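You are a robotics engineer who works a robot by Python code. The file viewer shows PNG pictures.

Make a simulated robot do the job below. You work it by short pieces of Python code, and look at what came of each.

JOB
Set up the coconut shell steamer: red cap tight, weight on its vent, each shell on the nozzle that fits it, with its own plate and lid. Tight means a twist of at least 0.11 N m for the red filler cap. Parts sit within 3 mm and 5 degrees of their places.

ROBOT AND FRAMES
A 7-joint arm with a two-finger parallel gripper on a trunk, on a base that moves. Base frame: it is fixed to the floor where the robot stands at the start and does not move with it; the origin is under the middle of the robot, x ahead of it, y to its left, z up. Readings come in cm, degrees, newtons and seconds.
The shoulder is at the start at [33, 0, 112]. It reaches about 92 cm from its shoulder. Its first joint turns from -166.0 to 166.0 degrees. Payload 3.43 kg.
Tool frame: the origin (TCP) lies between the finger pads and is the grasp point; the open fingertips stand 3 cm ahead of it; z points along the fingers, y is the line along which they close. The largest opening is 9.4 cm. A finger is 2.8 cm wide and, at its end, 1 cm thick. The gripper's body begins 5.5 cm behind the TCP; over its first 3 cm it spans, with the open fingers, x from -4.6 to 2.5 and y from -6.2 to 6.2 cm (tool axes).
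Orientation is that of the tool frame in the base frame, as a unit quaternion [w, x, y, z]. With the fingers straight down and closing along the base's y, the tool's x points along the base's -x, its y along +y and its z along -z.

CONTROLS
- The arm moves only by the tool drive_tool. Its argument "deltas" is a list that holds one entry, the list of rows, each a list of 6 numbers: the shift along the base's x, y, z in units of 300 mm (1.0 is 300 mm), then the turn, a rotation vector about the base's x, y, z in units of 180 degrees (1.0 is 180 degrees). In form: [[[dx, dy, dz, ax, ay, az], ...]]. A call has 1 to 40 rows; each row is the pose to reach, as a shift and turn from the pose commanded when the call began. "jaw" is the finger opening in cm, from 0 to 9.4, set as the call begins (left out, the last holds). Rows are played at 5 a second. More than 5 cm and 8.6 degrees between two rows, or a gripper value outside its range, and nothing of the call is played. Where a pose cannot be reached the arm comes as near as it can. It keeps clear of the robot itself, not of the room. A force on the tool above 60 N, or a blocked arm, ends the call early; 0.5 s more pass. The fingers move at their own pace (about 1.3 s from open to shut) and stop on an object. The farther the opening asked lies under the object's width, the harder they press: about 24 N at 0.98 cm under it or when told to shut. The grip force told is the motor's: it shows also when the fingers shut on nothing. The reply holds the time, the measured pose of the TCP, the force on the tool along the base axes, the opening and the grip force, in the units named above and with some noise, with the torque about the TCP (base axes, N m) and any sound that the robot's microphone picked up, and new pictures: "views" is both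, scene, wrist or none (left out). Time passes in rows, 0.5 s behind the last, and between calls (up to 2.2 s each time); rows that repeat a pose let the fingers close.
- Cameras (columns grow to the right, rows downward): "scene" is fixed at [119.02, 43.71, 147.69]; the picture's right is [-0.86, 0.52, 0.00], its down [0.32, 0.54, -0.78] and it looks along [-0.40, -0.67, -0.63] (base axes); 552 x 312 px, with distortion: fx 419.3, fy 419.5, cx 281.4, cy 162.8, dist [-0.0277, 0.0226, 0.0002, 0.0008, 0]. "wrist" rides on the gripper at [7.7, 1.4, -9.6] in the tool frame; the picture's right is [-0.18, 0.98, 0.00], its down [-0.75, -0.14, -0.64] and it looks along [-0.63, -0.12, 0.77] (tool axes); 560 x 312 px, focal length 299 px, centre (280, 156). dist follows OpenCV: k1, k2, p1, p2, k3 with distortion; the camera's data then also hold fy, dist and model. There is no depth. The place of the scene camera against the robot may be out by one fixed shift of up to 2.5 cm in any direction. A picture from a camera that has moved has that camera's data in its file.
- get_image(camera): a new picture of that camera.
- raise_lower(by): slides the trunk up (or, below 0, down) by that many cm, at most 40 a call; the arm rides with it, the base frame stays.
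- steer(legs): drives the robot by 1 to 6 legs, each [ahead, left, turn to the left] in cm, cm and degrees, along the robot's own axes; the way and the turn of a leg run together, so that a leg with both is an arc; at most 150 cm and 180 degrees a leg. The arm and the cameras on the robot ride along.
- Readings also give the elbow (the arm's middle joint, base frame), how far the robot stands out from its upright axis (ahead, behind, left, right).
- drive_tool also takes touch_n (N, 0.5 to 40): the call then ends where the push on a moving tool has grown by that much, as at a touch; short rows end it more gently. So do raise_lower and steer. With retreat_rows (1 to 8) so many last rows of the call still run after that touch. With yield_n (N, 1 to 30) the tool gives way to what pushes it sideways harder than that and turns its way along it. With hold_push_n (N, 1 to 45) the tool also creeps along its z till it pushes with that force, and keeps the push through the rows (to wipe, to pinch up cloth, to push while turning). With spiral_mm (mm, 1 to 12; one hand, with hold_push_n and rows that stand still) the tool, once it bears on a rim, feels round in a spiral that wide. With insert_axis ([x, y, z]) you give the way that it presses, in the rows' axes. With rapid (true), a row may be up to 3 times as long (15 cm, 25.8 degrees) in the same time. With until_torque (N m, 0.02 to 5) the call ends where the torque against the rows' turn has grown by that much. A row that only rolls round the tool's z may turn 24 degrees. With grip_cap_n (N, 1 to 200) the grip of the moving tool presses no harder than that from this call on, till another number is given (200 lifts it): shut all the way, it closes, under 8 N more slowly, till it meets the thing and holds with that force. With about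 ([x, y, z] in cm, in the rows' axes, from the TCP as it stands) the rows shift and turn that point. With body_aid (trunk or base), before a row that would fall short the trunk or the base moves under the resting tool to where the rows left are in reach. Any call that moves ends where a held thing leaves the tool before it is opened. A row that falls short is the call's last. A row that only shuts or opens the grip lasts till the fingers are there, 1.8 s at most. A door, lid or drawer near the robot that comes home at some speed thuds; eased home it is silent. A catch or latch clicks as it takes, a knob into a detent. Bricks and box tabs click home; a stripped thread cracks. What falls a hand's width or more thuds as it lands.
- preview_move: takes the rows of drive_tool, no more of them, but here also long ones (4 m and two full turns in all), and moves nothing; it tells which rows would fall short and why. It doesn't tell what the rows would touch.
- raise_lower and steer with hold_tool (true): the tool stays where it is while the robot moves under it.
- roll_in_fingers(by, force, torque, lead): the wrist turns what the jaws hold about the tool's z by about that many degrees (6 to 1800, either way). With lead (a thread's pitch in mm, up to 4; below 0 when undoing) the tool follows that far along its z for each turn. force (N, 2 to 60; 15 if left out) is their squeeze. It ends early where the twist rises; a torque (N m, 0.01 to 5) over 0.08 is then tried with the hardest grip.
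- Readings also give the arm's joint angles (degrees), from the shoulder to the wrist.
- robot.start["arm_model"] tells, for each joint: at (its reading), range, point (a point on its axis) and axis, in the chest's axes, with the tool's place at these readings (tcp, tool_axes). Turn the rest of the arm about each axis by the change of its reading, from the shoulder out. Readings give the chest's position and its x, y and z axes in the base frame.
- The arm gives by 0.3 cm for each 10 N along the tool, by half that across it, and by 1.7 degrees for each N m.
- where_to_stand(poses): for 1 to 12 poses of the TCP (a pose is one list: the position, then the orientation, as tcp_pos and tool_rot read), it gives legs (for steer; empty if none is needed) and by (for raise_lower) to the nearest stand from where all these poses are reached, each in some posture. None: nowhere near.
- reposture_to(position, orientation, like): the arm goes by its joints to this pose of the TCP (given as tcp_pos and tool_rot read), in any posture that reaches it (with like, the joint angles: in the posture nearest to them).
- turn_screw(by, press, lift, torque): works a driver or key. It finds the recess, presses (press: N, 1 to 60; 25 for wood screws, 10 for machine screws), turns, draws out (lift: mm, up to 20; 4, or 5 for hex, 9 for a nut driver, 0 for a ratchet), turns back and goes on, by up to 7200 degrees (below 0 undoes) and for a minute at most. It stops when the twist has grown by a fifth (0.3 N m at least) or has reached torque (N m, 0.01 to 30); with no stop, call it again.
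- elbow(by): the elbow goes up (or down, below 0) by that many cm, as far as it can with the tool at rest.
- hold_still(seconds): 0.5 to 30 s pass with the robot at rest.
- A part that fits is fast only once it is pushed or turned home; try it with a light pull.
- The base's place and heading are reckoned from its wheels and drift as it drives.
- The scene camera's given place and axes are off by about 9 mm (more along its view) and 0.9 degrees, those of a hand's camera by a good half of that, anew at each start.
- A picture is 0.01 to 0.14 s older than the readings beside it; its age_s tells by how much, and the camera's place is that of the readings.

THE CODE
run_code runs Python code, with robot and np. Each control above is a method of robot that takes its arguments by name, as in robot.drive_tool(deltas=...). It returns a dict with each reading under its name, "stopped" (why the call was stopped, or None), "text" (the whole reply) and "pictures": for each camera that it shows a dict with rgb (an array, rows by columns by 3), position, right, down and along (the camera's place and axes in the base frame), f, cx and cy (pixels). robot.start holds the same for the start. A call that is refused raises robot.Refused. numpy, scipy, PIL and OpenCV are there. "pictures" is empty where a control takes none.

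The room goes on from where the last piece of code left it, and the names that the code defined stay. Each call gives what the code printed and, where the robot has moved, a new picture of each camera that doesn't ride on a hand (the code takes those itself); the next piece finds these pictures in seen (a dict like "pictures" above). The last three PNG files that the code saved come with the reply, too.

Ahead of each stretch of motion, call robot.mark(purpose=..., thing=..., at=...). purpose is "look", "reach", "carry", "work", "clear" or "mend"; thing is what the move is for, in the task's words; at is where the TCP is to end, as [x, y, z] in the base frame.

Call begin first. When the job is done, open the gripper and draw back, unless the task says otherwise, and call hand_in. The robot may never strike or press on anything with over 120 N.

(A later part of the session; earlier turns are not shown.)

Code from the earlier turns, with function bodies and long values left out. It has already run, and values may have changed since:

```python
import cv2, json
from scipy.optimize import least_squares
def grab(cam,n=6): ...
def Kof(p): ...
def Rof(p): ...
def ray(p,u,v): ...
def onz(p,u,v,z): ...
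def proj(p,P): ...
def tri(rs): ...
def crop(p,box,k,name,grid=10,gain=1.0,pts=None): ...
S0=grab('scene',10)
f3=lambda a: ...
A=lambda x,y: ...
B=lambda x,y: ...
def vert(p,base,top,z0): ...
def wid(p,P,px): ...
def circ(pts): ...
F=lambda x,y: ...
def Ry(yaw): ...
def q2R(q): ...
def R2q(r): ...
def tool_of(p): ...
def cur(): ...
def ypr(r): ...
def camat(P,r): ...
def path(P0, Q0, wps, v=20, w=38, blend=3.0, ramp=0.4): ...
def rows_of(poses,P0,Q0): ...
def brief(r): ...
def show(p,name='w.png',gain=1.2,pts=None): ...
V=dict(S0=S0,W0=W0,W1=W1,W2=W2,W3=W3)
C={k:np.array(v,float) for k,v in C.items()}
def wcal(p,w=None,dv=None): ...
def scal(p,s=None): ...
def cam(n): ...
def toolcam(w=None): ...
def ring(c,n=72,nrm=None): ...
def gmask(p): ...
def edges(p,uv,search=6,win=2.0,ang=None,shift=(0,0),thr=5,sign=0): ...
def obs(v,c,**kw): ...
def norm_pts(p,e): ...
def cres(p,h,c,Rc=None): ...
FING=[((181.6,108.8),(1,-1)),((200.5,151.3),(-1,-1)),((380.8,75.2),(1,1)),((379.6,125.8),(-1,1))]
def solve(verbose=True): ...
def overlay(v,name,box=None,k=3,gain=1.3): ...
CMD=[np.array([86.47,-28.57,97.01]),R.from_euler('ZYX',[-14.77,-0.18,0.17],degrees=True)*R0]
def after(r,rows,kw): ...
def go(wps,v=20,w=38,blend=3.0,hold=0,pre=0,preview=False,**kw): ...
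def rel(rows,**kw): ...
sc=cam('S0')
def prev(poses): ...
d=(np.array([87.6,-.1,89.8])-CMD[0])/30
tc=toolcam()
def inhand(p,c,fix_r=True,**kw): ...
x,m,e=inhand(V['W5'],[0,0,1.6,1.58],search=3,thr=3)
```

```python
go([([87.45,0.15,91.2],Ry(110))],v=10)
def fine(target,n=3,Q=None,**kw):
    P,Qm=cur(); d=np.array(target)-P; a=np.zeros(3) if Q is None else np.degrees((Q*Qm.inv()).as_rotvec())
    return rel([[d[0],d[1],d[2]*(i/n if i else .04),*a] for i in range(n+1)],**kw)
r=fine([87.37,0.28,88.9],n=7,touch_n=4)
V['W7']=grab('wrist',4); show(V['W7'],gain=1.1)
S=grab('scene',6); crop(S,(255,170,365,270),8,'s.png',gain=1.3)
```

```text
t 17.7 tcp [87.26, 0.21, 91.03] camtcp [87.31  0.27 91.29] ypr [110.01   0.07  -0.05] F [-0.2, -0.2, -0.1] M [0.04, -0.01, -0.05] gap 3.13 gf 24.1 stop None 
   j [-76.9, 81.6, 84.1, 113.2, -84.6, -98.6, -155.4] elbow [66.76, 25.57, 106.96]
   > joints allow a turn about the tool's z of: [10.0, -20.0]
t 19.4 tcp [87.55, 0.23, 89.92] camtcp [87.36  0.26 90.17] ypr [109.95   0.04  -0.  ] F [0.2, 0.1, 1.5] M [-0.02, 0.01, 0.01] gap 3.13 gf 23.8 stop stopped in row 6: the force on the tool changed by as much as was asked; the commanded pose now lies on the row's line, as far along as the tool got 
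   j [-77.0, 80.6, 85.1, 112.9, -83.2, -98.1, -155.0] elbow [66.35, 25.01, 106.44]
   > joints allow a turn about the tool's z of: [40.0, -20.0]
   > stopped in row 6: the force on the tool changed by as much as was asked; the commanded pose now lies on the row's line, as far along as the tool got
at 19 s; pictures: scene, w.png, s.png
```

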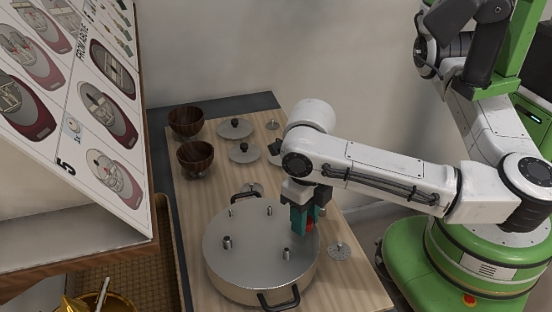

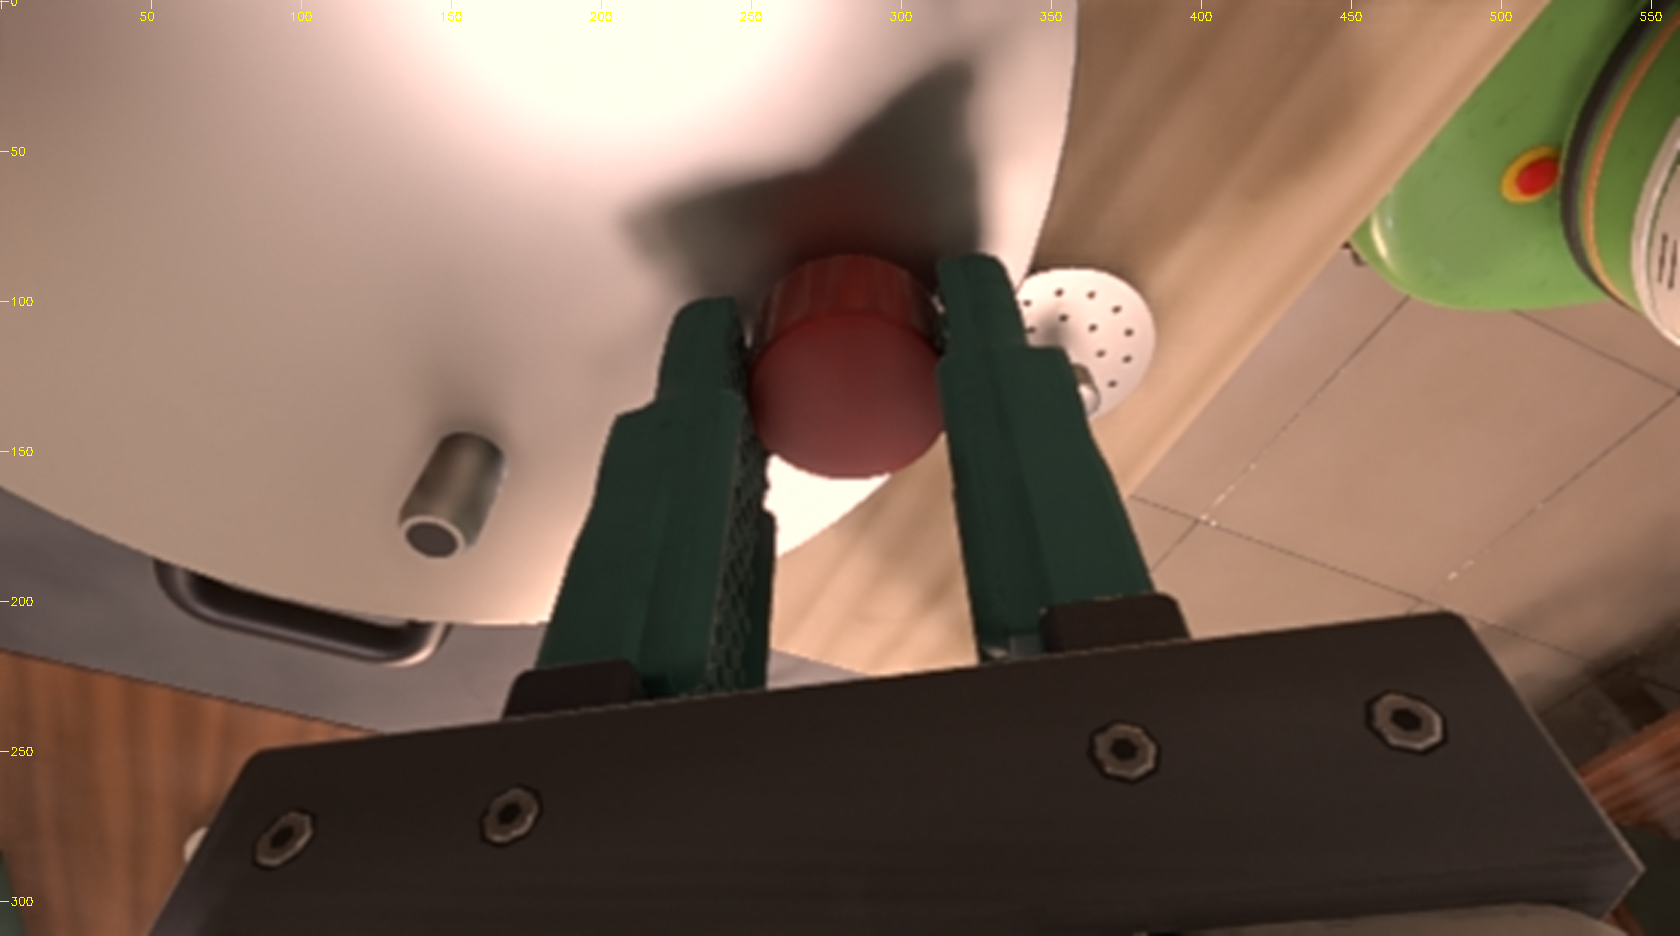

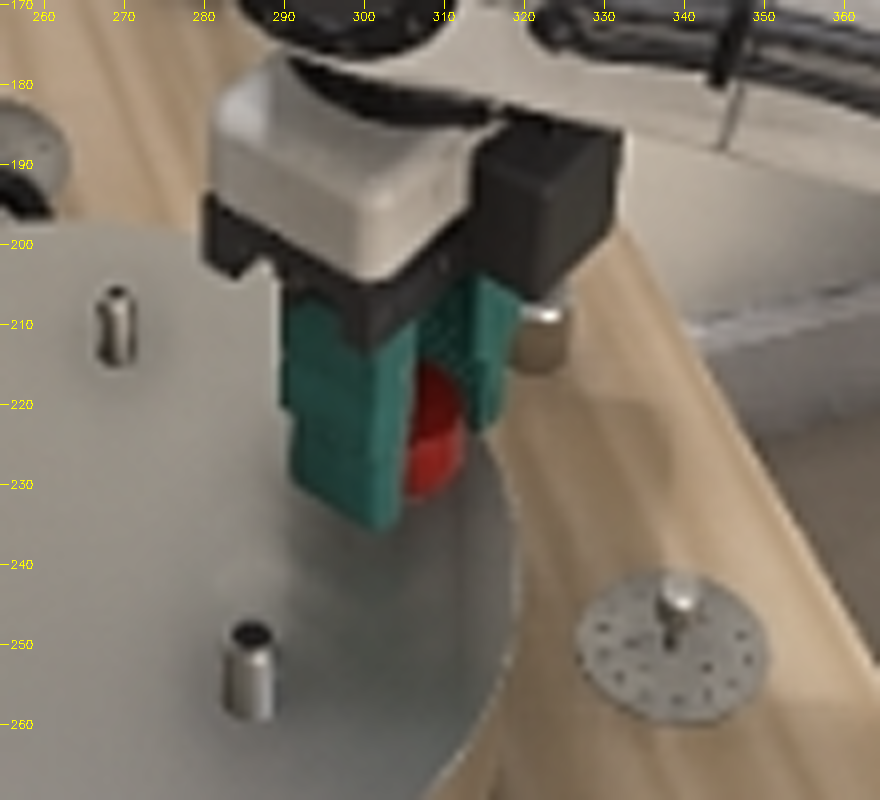

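```python
robot.mark(purpose='work',thing='red cap',at=[87.4,0.25,89.8])
r=robot.elbow(by=9); brief(r)
prev([[0,0,0,0,0,-a/180] for a in range(20,321,20)])
```

```text
t 19.9 tcp [87.55, 0.23, 89.92] camtcp [87.36  0.26 90.16] ypr [109.95   0.04  -0.  ] F [0.1, -0.9, 1.6] M [-0.02, 0.02, 0.02] gap 3.13 gf 24.5 stop None 
   j [-77.0, 80.6, 85.1, 112.9, -83.2, -98.1, -155.0] elbow [66.35, 25.01, 106.44]
   > out of reach, approached as far as the arm can: row 1
every row is in reach
at 20 s; pictures: scene
```

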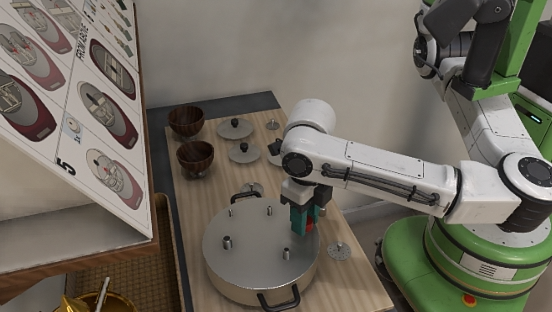

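```python
angs=[7]+list(range(20,231,15))+list(range(237,322,6))
r=rel([[0,0,0,0,0,-a] for a in angs],hold_push_n=4,until_torque=0.16)
V['W8']=grab('wrist',6); show(V['W8'],gain=1.1)
```

```text
t 26.4 tcp [87.52, 0.12, 89.65] camtcp [87.33  0.26 89.72] ypr [148.72   0.1    0.27] F [-0.1, 0.1, 3.6] M [0.01, -0.01, 0.01] gap 3.13 gf 23.8 stop None 
   j [-77.2, 82.6, 87.2, 112.8, -84.4, -95.2, 166.1] elbow [66.36, 25.3, 107.54]
   > joints allow a turn about the tool's z of: [0.0, -340.0]
at 26 s; pictures: scene, w.png
```

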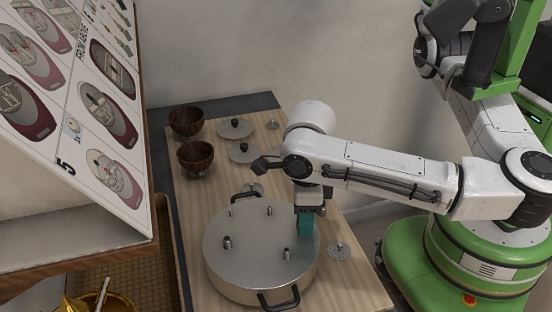

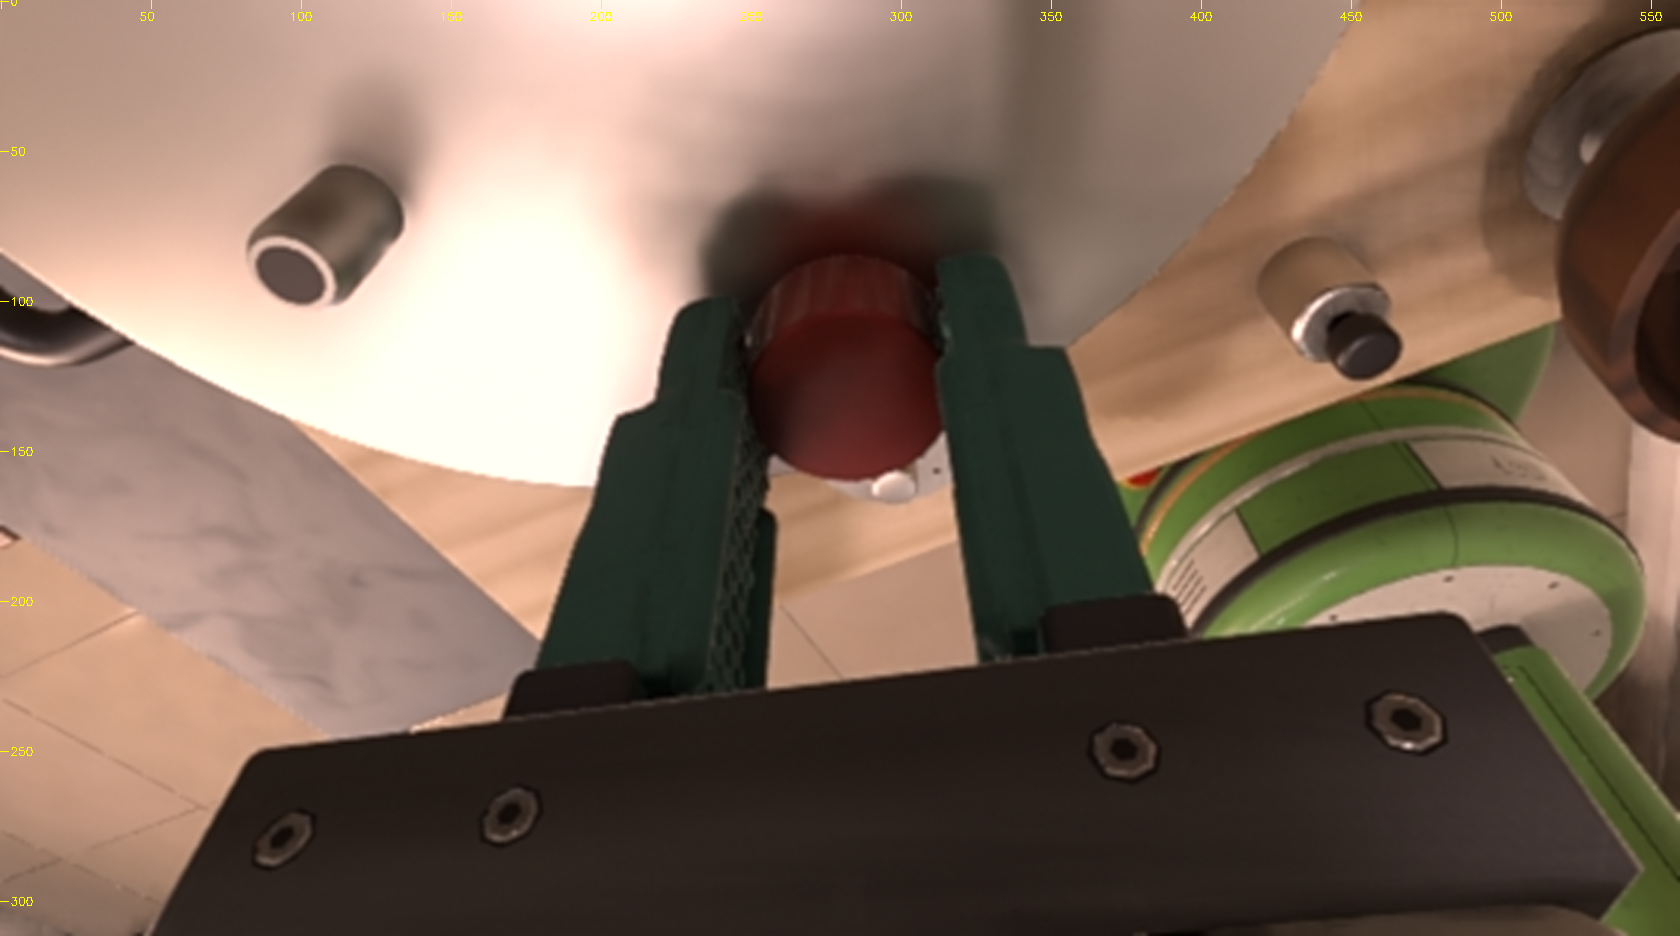

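```python
back=[0,0,8]+list(np.linspace(28,262,11))+[270]
r=rel([[0,0,0.1,0,0,a] for a in back],jaw=4.2)
r=rel([[0,0,0]],jaw=0)
angs=[3]+list(range(9,238,6))
r=rel([[0,0,0,0,0,-a] for a in angs],hold_push_n=4,until_torque=0.16)
V['W9']=grab('wrist',6); show(V['W9'],gain=1.1)
```

```text
t 29.8 tcp [87.46, 0.13, 89.62] camtcp [87.4   0.17 89.77] ypr [59.09 -0.12  0.09] F [0.3, 0.5, -0.1] M [0.01, 0.01, -0.04] gap 4.2 gf 0.1 stop None 
   j [-76.8, 79.4, 84.8, 112.9, -82.1, -99.1, -104.0] elbow [66.37, 24.97, 105.42]
   > joints allow a turn about the tool's z of: [50.0, -70.0]
t 31.0 tcp [87.49, 0.13, 89.58] camtcp [87.62  0.28 89.78] ypr [58.91 -0.14  0.07] F [3.9, 0.2, 0.6] M [-0.02, -0.05, 0.0] gap 3.11 gf 23.8 stop None 
   j [-76.8, 79.3, 84.8, 112.9, -81.9, -99.0, -104.0] elbow [66.37, 24.97, 105.42]
   > mean force: [1.28, 0.08, -0.04]
   > joints allow a turn about the tool's z of: [50.0, -70.0]
t 39.5 tcp [87.53, 0.19, 89.37] camtcp [87.33  0.17 89.51] ypr [-177.88   -0.08    0.11] F [0.6, -0.3, 3.3] M [0.06, -0.01, 0.0] gap 3.11 gf 24.1 stop None 
   j [-77.1, 82.0, 87.3, 112.8, -83.8, -95.5, 132.8] elbow [66.35, 25.22, 106.91]
   > joints allow a turn about the tool's z of: [10.0, -310.0]
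at 39 s; pictures: scene, w.png
```

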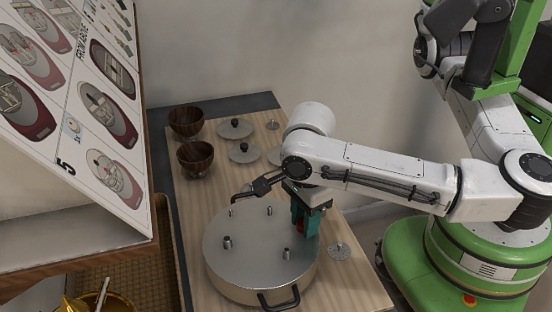

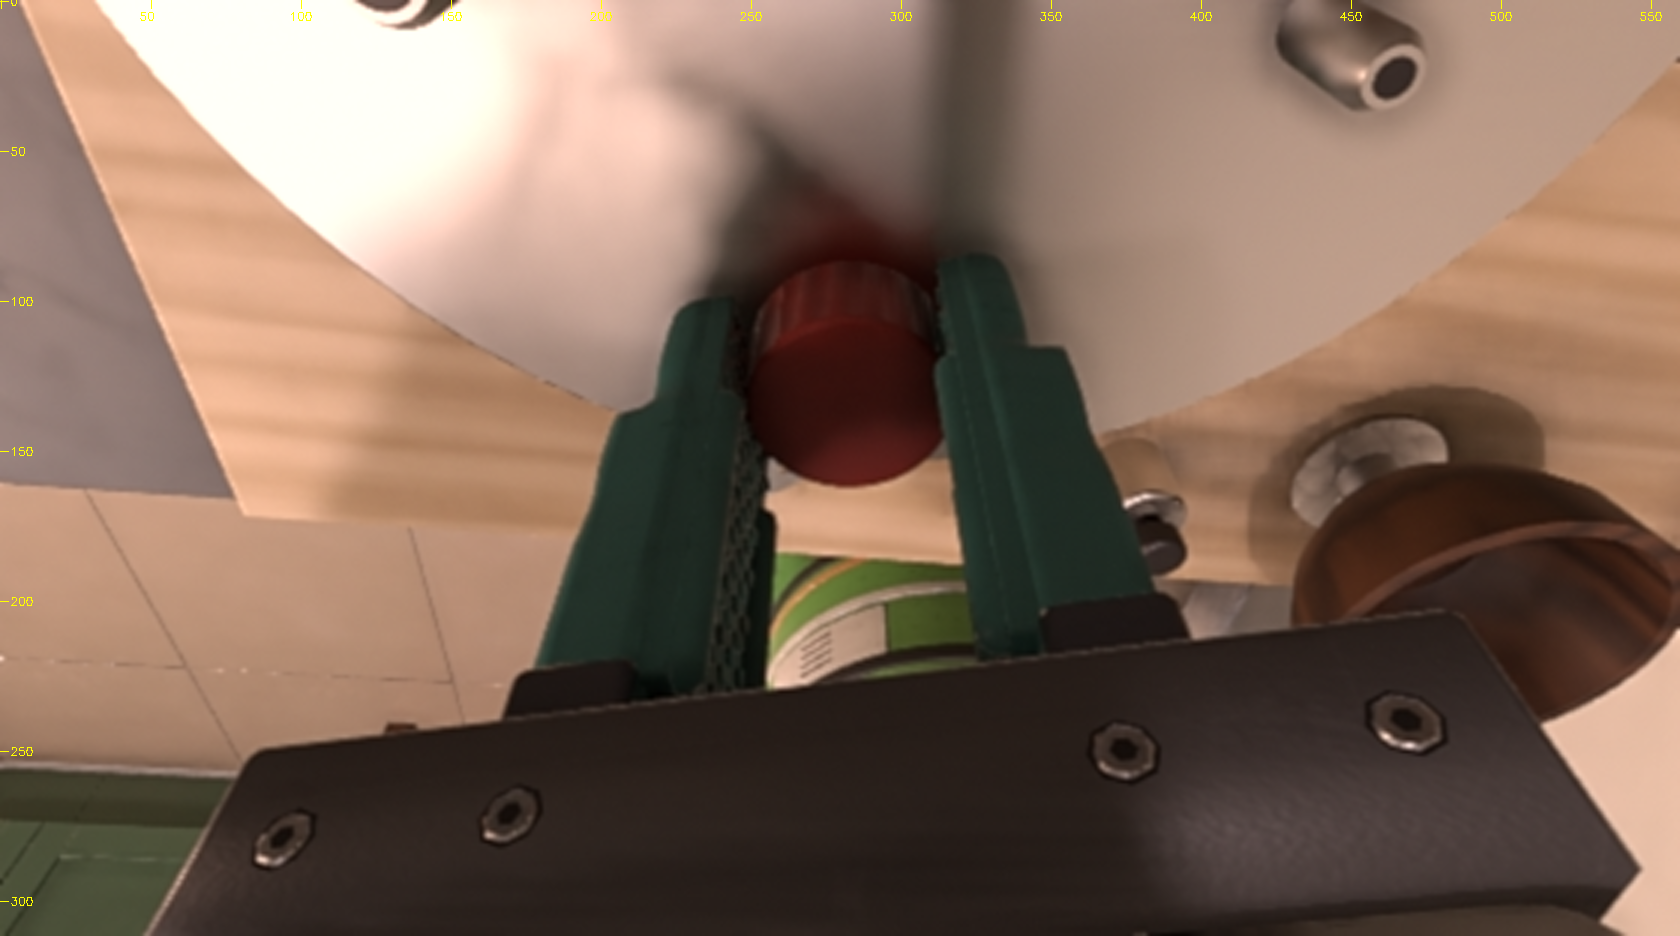

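```python
back=[0,0,8]+list(np.linspace(28,202,9))+[210]
r=rel([[0.05,0.03,0.15,0,0,a] for a in back],jaw=4.2)
r=rel([[0,0,0]],jaw=0)
angs=[2]+list(range(6,198,5))
r=rel([[0,0,0,0,0,-a] for a in angs],hold_push_n=4,until_torque=0.16)
V['W10']=grab('wrist',6); show(V['W10'],gain=1.1)
```

```text
t 42.5 tcp [87.54, 0.17, 89.42] camtcp [87.51  0.24 89.44] ypr [32.13  0.06  0.  ] F [-0.6, 0.3, -1.1] M [0.01, 0.0, -0.01] gap 4.23 gf 0.0 stop None 
   j [-76.9, 78.4, 84.3, 112.8, -81.4, -99.6, -76.8] elbow [65.93, 25.25, 105.15]
   > joints allow a turn about the tool's z of: [70.0, -100.0]
t 43.5 tcp [87.56, 0.19, 89.35] camtcp [87.48  0.33 89.42] ypr [32.06  0.08 -0.15] F [-1.0, -0.1, 0.0] M [-0.05, -0.03, -0.01] gap 3.09 gf 23.9 stop None 
   j [-76.9, 78.3, 84.4, 112.8, -81.4, -99.6, -76.7] elbow [65.93, 25.25, 105.15]
   > mean force: [-0.19, 0.38, 0.33]
   > joints allow a turn about the tool's z of: [70.0, -100.0]
t 50.8 tcp [87.46, 0.08, 89.21] camtcp [87.39  0.13 89.27] ypr [-121.74   -0.21   -0.24] F [-0.7, -0.7, 0.6] M [0.1, 0.07, -0.18] gap 3.09 gf 23.9 stop stopped in row 32: the torque grew by the amount asked; the commanded pose is now the measured one 
   j [-77.0, 81.7, 87.4, 112.5, -83.7, -95.7, 76.7] elbow [66.18, 25.61, 107.03]
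   > joints allow a turn about the tool's z of: [10.0, -250.0]
   > stopped in row 32: the torque grew by the amount asked; the commanded pose is now the measured one
at 51 s; pictures: scene, w.png
```

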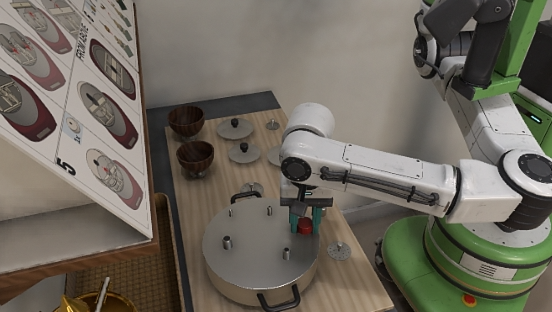

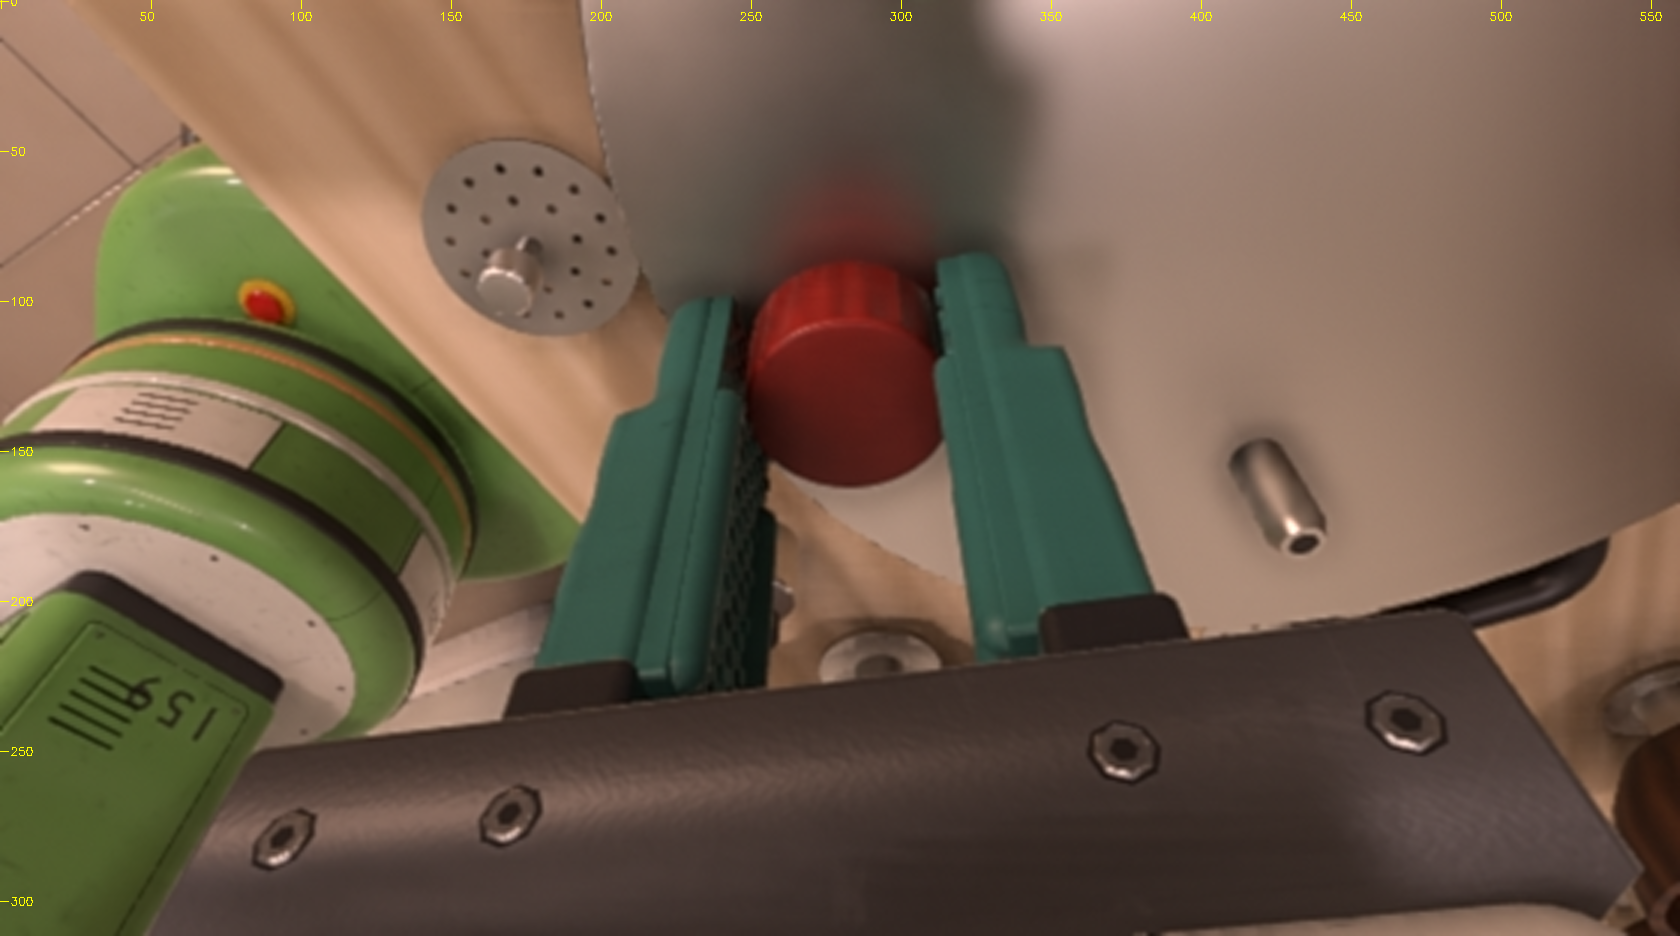

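```python
S=grab('scene',10)
for n,(u,v) in dict(vent=(230,212),nS=(269,210),nM=(286,253),nL=(226,242),handle=(280,303),lidM=(285,153)).items():
    a=S0['rgb'][v-9:v+9,u-9:u+9].mean(2).astype(np.float32);b=S['rgb'][v-9:v+9,u-9:u+9].mean(2).astype(np.float32)
    print(n,cv2.findTransformECC(a,b,np.eye(2,3,dtype=np.float32),cv2.MOTION_TRANSLATION,(3,100,1e-6),None,1)[1][:,2])
sc=cam('S0')
C['nS']=np.r_[tri([ray(cam('W9'),*F(1394,78)),ray(cam('W10'),*F(1303,543))])[0],.25];print(C['nS'])
C['wk']=np.r_[tri([ray(cam('W8'),*F(1368,355)),ray(cam('W2'),*F(1449,171)),ray(sc,*B(1102,172))])[0],.6];print(C['wk'])
for v in ('W9','W10','S0'): obs(v,'nS',search=3,win=1.2,sign=1)
for v in ('W6','W7','W8'): obs(v,'nM',search=5,win=1.5,sign=1)
obs('W10','plM',search=5);obs('W7','plM',search=5)
for v in ('W7','W8','W9'): obs(v,'pot',search=3,thr=10)
solve()
crop(V['W8'],(400,60,490,140),10,'a.png',gain=1.3);crop(V['W10'],(130,35,230,125),10,'b.png',gain=1.3);crop(V['W9'],(350,120,560,250),7,'c.png',gain=1.5)
```

```text
vent [ 0.03 -0.14]
nS [-0.02  0.04]
nM [ 0.09 -0.05]
nL [0.11 0.05]
handle [0.23 0.05]
Traceback (most recent call last):
  File "code23", line 5, in <module>
    print(n,cv2.findTransformECC(a,b,np.eye(2,3,dtype=np.float32),cv2.MOTION_TRANSLATION,(3,100,1e-6),None,1)[1][:,2])
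            ~~~~~~~~~~~~~~~~~~~~^^^^^^^^^^^^^^^^^^^^^^^^^^^^^^^^^^^^^^^^^^^^^^^^^^^^^^^^^^^^^^^^^^^^^^^^^^^^^
cv2.error: OpenCV(4.12.0) /io/opencv/modules/video/src/ecc.cpp:589: error: (-7:Iterations do not converge) The algorithm stopped before its convergence. The correlation is going to be minimized. Images may be uncorrelated or non-overlapped in function 'findTransformECC'
at 51 s; pictures: none, as the robot has not moved
```

```python
sc=cam('S0')
C['nS']=np.r_[tri([ray(cam('W9'),*F(1394,78)),ray(cam('W10'),*F(1303,543))])[0],.25];print(C['nS'])
C['wk']=np.r_[tri([ray(cam('W8'),*F(1368,355)),ray(cam('W2'),*F(1449,171)),ray(sc,*B(1102,172))])[0],.6];print(C['wk'])
for v in ('W9','W10','S0'): obs(v,'nS',search=3,win=1.2,sign=1)
for v in ('W6','W7','W8'): obs(v,'nM',search=5,win=1.5,sign=1)
obs('W10','plM',search=5);obs('W7','plM',search=5)
for v in ('W7','W8','W9'): obs(v,'pot',search=3,thr=10)
solve()
crop(V['W8'],(400,60,490,140),10,'a.png',gain=1.3);crop(V['W10'],(130,35,230,125),10,'b.png',gain=1.3);crop(V['W9'],(350,120,560,250),7,'c.png',gain=1.5)
```

```text
[91.37 -6.78 88.34  0.25]
[77.73 -6.75 82.89  0.6 ]
S0:lidL n57 -0.04/0.12 | S0:lidS n54 -0.03/0.12 | S0:lidM n62 -0.02/0.13 | S0:plS n66 0.16/0.16 | S0:plM n63 0.09/0.10 | S0:plL n41 0.10/0.13 | S0:cap n68 -0.04/0.11 | S0:pot n32 -0.01/0.24 | S0:shS n30 -0.01/0.10 | W0:lidL n66 -0.07/0.09 | W0:lidS n46 -0.03/0.09 | W0:lidM n69 0.04/0.10 | W0:plS n65 -0.06/0.16 | W0:plM n38 0.21/0.24 | W1:lidL n69 -0.03/0.11 | W1:plS n59 0.05/0.28 | W2:lidL n57 -0.02/0.09 | W2:lidS n71 -0.05/0.15 | W2:lidM n54 -0.02/0.08 | W2:plS n40 -0.09/0.24 | W2:plM n29 0.29/0.29 | W2:plL n72 -0.17/0.28 | W2:cap n67 -0.09/0.15 | W2:shS n28 -0.02/0.09 | W3:lidL n51 0.10/0.16 | W3:lidS n44 0.09/0.11 | W3:plL n41 0.03/0.08 | W3:cap n71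 -0.06/0.11 | W4:cap n65 0.07/0.27 | W4:lidS n36 -0.02/0.23 | W4:plL n40 0.01/0.07 | W5:neck n72 0.04/0.09 | W2:neck n72 -0.23/0.23 | S0:neck n72 -0.08/0.16 | W5:plM n72 0.04/0.11 | W5:pot n10 -0.19/0.22 | W2:pot n10 0.18/0.18 | W3:pot n7 0.18/0.61 | W6:neck n72 0.08/0.08 | W6:plM n51 0.06/0.09 | W6:pot n19 -0.06/0.18 | S0:nM n72 -0.10/0.11 | W2:nM n71 -0.33/0.33 | W6:nM n72 -0.14/0.14 | W9:nS n72 0.07/0.08 | W10:nS n71 -0.16/0.18 | S0:nS n72 0.02/0.16 | W7:nM n72 0.02/0.06 | W8:nM n72 0.16/0.16 | W10:plM n65 -0.31/0.31 | W7:plM n34 -0.01/0.11 | W7:pot n19 0.04/0.16 | W8:pot n16 -0.02/0.16 | W9:pot n15 -0.01/0.47 | 
w [ 0.25 -0.18 -0.19 -0.37  0.43 -0.31] sd [0.03 0.03 0.07 0.05 0.05 0.08] 
s [1.29 2.15 1.27 0.54 0.17 0.25]
{'W0': array([ 0.1 , -0.06,  0.06, -0.04, -0.03,  0.16]), 'W1': array([ 0.03, -0.01,  0.01, -0.03, -0.08, -0.01]), 'W10': array([-0.01, -0.01,  0.09, -0.01,  0.04, -0.01]), 'W2': array([0.  , 0.06, 0.01, 0.13, 0.02, 0.01]), 'W3': array([-0.05, -0.  , -0.  ,  0.07,  0.02,  0.05]), 'W4': array([ 0.03, -0.  , -0.05, -0.  , -0.03, -0.02]), 'W5': array([-0.04, -0.01, -0.02, -0.11, -0.02,  0.06]), 'W6': array([ 0.02, -0.07,  0.03, -0.02, -0.03, -0.08]), 'W7': array([ 0.  , -0.01, -0.06, -0.06,  0.03, -0.02]), 'W8': array([-0.01,  0.04,  0.01,  0.01, -0.  ,  0.02]), 'W9': array([ 0.01,  0.02, -0.03,  0.04, -0.  ,  0.02])}
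cap [ 89.62 -27.87  80.91   1.58] [0.03 0.03 0.08 0.01]
lidL [ 80.35 -46.52  80.08   5.31] [0.05 0.04 0.08 0.01]
lidM [ 74.35 -28.5   80.12   4.8 ] [0.03 0.03 0.08 0.01]
lidS [ 83.2  -34.88  80.07   4.31] [0.04 0.03 0.08 0.01]
nM [94.11  4.39 88.45  0.43] [0.03 0.03 0.07 0.  ]
nS [91.4  -6.65 88.51  0.23] [0.03 0.06 0.1  0.  ]
neck [87.4   0.15 87.47  0.86] [0.02 0.02 0.07 0.  ]
plL [ 88.   -21.55  79.39   2.9 ] [0.03 0.02 0.07 0.01]
plM [80.87  4.06 79.36  2.52] [0.03 0.03 0.07 0.01]
plS [ 69.89 -42.95  79.38   2.13] [0.05 0.04 0.08 0.01]
pot [95.98 -1.93 86.15 11.4 ] [0.03 0.03 0.07 0.02]
shS [ 76.61 -13.63  85.79   4.06] [0.03 0.03 0.08 0.03]
at 51 s; pictures: a.png, b.png, c.png
```

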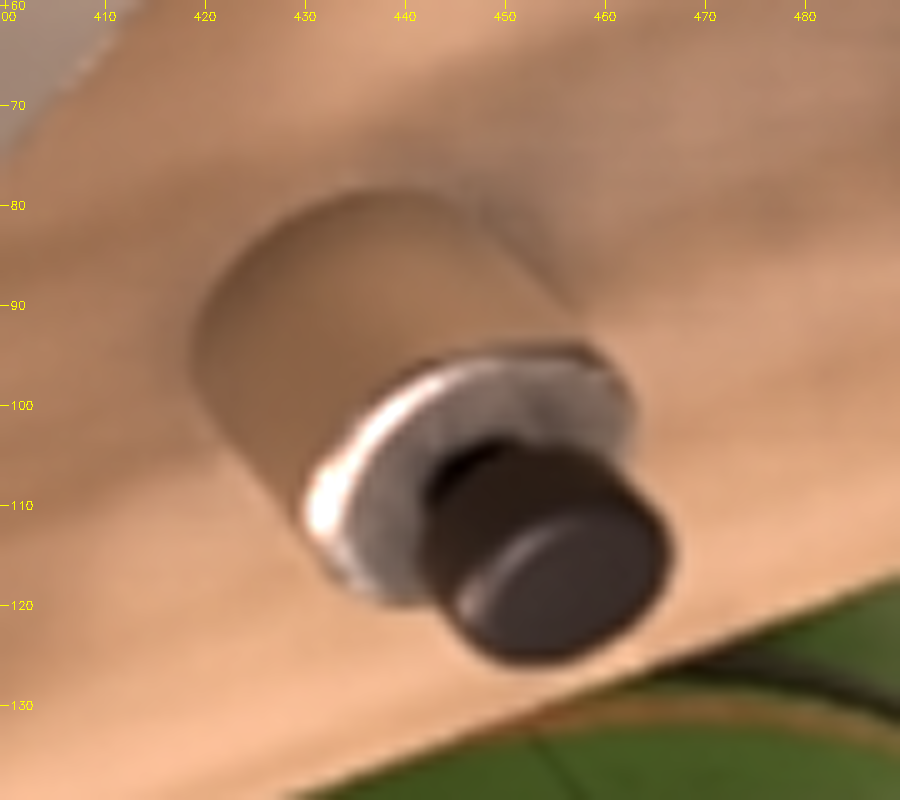

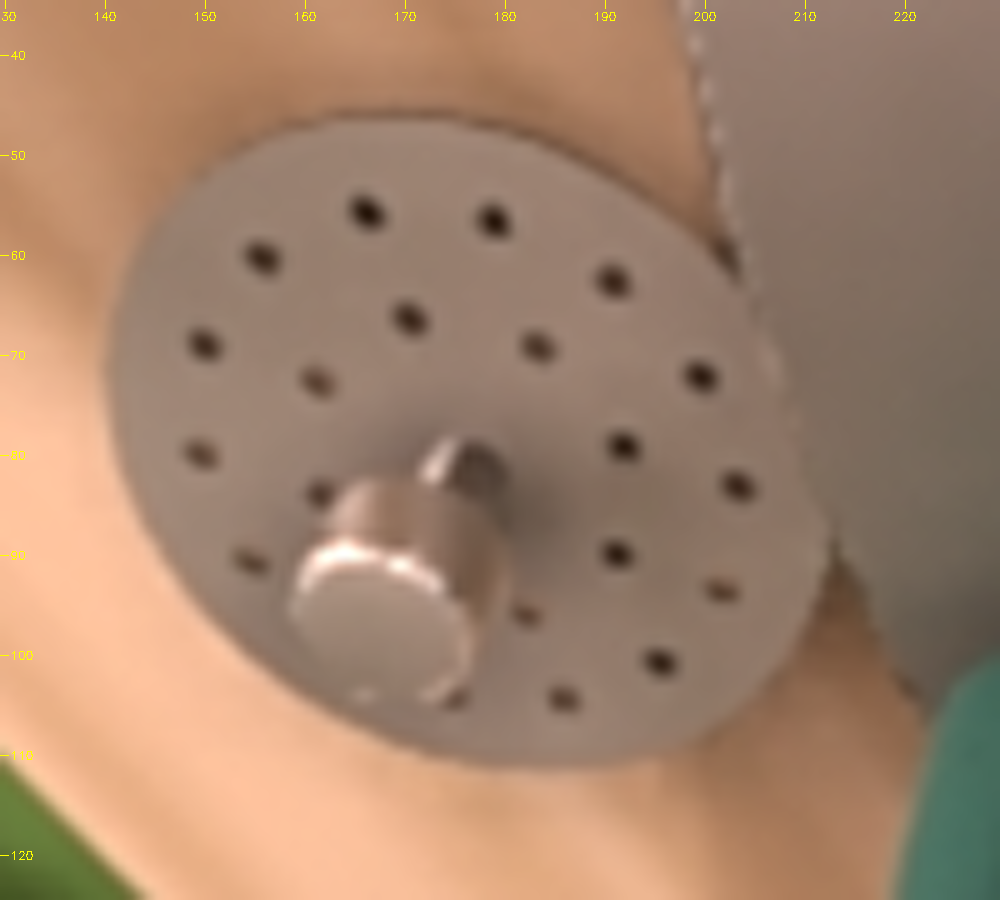

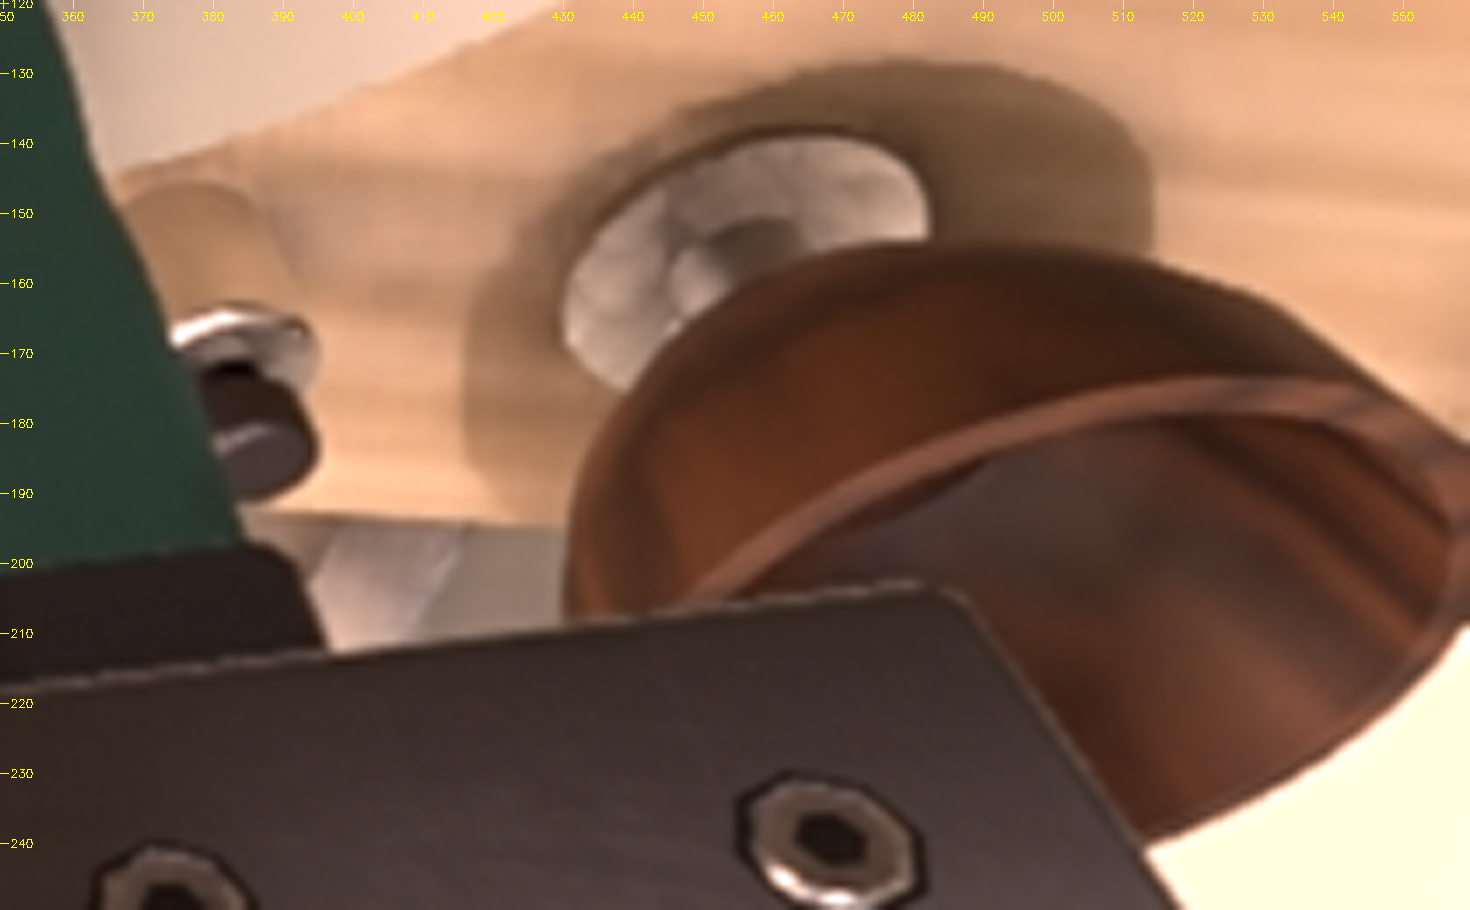

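```python
def fitz(v,xy,z0,r0,ang,**kw):
    p=cam(v); e=edges(V[v],proj(p,ring([*xy,z0,r0])),ang=ang,**kw); h=norm_pts(p,e)
    o=least_squares(lambda x:np.r_[cres(p,h,np.r_[xy,x]),(x[1]-r0)/.02],[z0,r0],loss='cauchy',f_scale=.5); print(v,o.x,len(e),np.median(abs(o.fun))); return e
e1=fitz('W8',C['nM'][:2],86,.65,[(-120,20)],search=3)
e2=fitz('W7',C['nM'][:2],86,.65,[(-140,0)],search=3)
e3=fitz('W6',C['neck'][:2],86,1.1,[(-160,-20)],search=3)
e4=fitz('W5',C['neck'][:2],86,1.1,[(-170,-30)],search=3)
e5=fitz('W4',C['cap'][:2],79.25,1.6,[(-150,-30)],search=3)
tc=toolcam()
for v in ('W4','W5','W7','W8','W9','W10'):
    x,m,e=inhand(V[v],[0,0,1.55,1.58],search=3,thr=3)
    eb=edges(V[v],proj(tc,ring([*x[:2],x[2]+1.6,1.6])),ang=[(-150,-30)],search=3,thr=2)
    P,Q=tool_of(V[v]); print(v,x,round(m,2),len(e),'world',P+Q.apply(x),'neck in tool',Q.inv().apply(C['neck'][:3]-P),'bottom edge row',eb[:,1].min() if len(eb) else None)
for uv,(a,b) in FING:
    o,r=ray(tc,*uv); print(o+r*(3-o[2])/r[2])
crop(V['W8'],(70,45,150,115),10,'a.png',gain=1,pts=e1);crop(V['W10'],(205,60,355,175),8,'b.png',gain=2.2);crop(S,(280,195,335,250),16,'c.png',gain=1.5)
```

```text
W8 [86.16  0.65] 25 0.09359585557751038
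W7 [86.16  0.65] 24 0.17323848354759697
W6 [86.12  1.1 ] 24 0.10149554021982686
W5 [86.14  1.1 ] 25 0.060359405227406335
W4 [79.25  1.6 ] 22 0.07947304527667498
W4 [-0.02  0.    1.73] 0.24 61 world [ 89.85 -28.02  80.64] neck in tool [11.97 25.62 -5.09] bottom edge row 82.53309654196464
W5 [ 0.06 -0.01  1.56] 0.15 43 world [ 88.17 -14.93  96.45] neck in tool [-11.03  10.25  10.52] bottom edge row 84.01541377533427
W7 [-0.14 -0.03  1.79] 0.26 54 world [87.34  0.4  88.39] neck in tool [ 0.11 -0.    2.71] bottom edge row 84.40881841556387
W8 [ 0.01 -0.03  1.6 ] 0.3 51 world [87.35  0.27 88.12] neck in tool [0.12 0.04 2.25] bottom edge row 84.39948765906493
W9 [0.13 0.02 1.3 ] 0.16 45 world [87.46  0.16 88.21] neck in tool [0.08 0.02 2.04] bottom edge row 86.53084307011295
W10 [ 0.   -0.01  1.43] 0.16 44 world [87.37  0.13 87.84] neck in tool [0.03 0.01 1.8 ] bottom edge row 86.78777120155506
[ 1.41 -4.77  3.  ]
[-1.3  -4.78  3.  ]
[1.43 4.78 3.  ]
[-1.37  4.82  3.  ]
at 51 s; pictures: a.png, b.png, c.png
```

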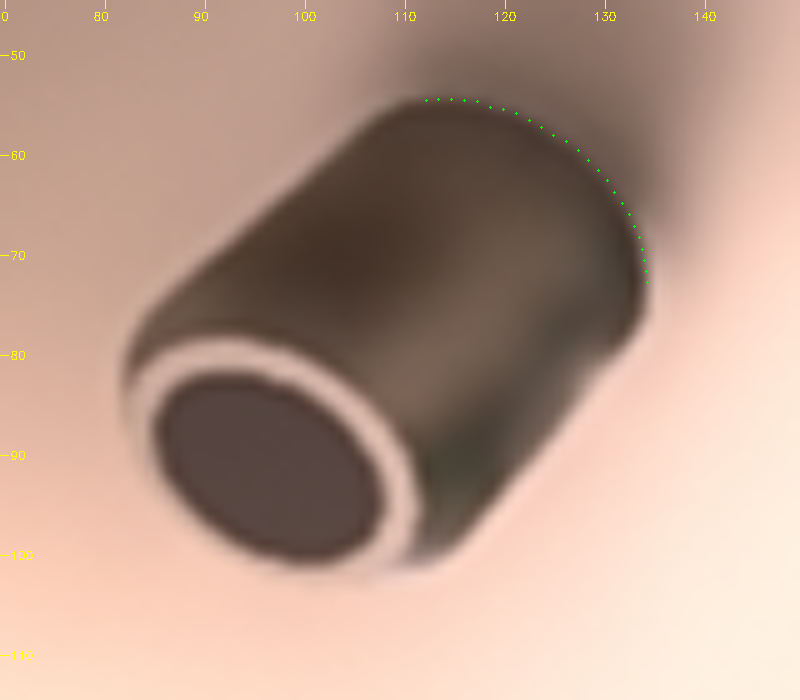

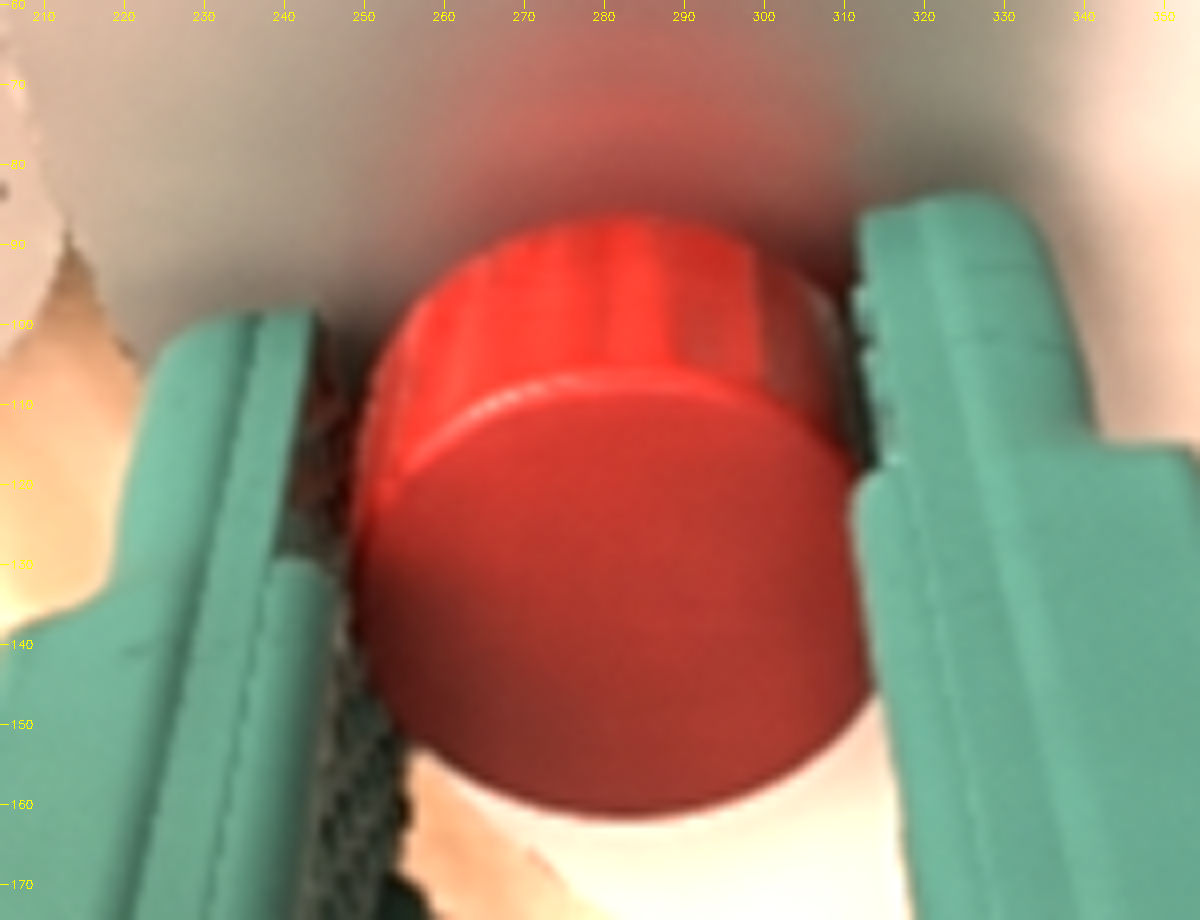

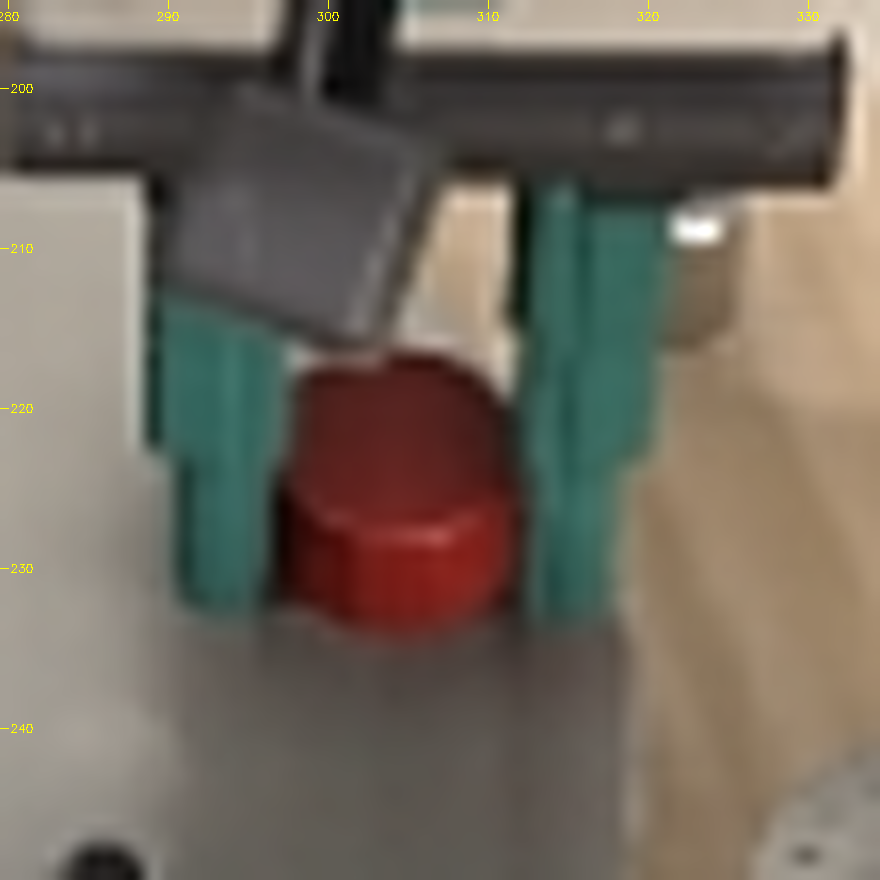

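```python
r=rel([[0,0,0],[0,0,0],[0,0,0],[0,0.03,0.3]],jaw=3.8)
r=rel([[0,0,0]],jaw=0)
r=rel([[0,0,-a*0.42/360,0,0,-a] for a in np.r_[np.arange(1,11,1.),np.arange(12,71,2.)]],until_torque=0.16)
```

```text
t 52.3 tcp [87.52, 0.14, 89.51] camtcp [87.54  0.23 89.69] ypr [-121.13   -0.2    -0.33] F [0.0, 0.0, 0.4] M [-0.01, -0.01, 0.0] gap 3.78 gf 0.0 stop None 
   j [-76.9, 82.0, 86.9, 112.5, -84.0, -96.0, 76.1] elbow [66.53, 25.53, 107.23]
   > joints allow a turn about the tool's z of: [0.0, -250.0]
t 53.1 tcp [87.51, 0.17, 89.48] camtcp [87.53  0.25 89.65] ypr [-121.16   -0.19   -0.25] F [1.8, -1.4, -0.2] M [0.0, -0.06, 0.01] gap 3.1 gf 23.9 stop None 
   j [-77.0, 81.9, 86.9, 112.6, -84.0, -96.0, 76.2] elbow [66.39, 25.29, 107.31]
   > mean force: [0.9, -0.58, 0.32]
   > joints allow a turn about the tool's z of: [0.0, -250.0]
t 54.0 tcp [87.51, 0.16, 89.48] camtcp [87.51  0.2  89.62] ypr [-122.07   -0.2    -0.36] F [-0.2, -0.7, 1.2] M [0.05, 0.02, -0.16] gap 3.09 gf 23.5 stop stopped in row 3: the torque grew by the amount asked; the commanded pose is now the measured one 
   j [-76.9, 81.9, 86.9, 112.5, -84.0, -96.1, 77.0] elbow [66.5, 25.18, 107.12]
   > joints allow a turn about the tool's z of: [10.0, -250.0]
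   > stopped in row 3: the torque grew by the amount asked; the commanded pose is now the measured one
at 54 s; pictures: scene
```

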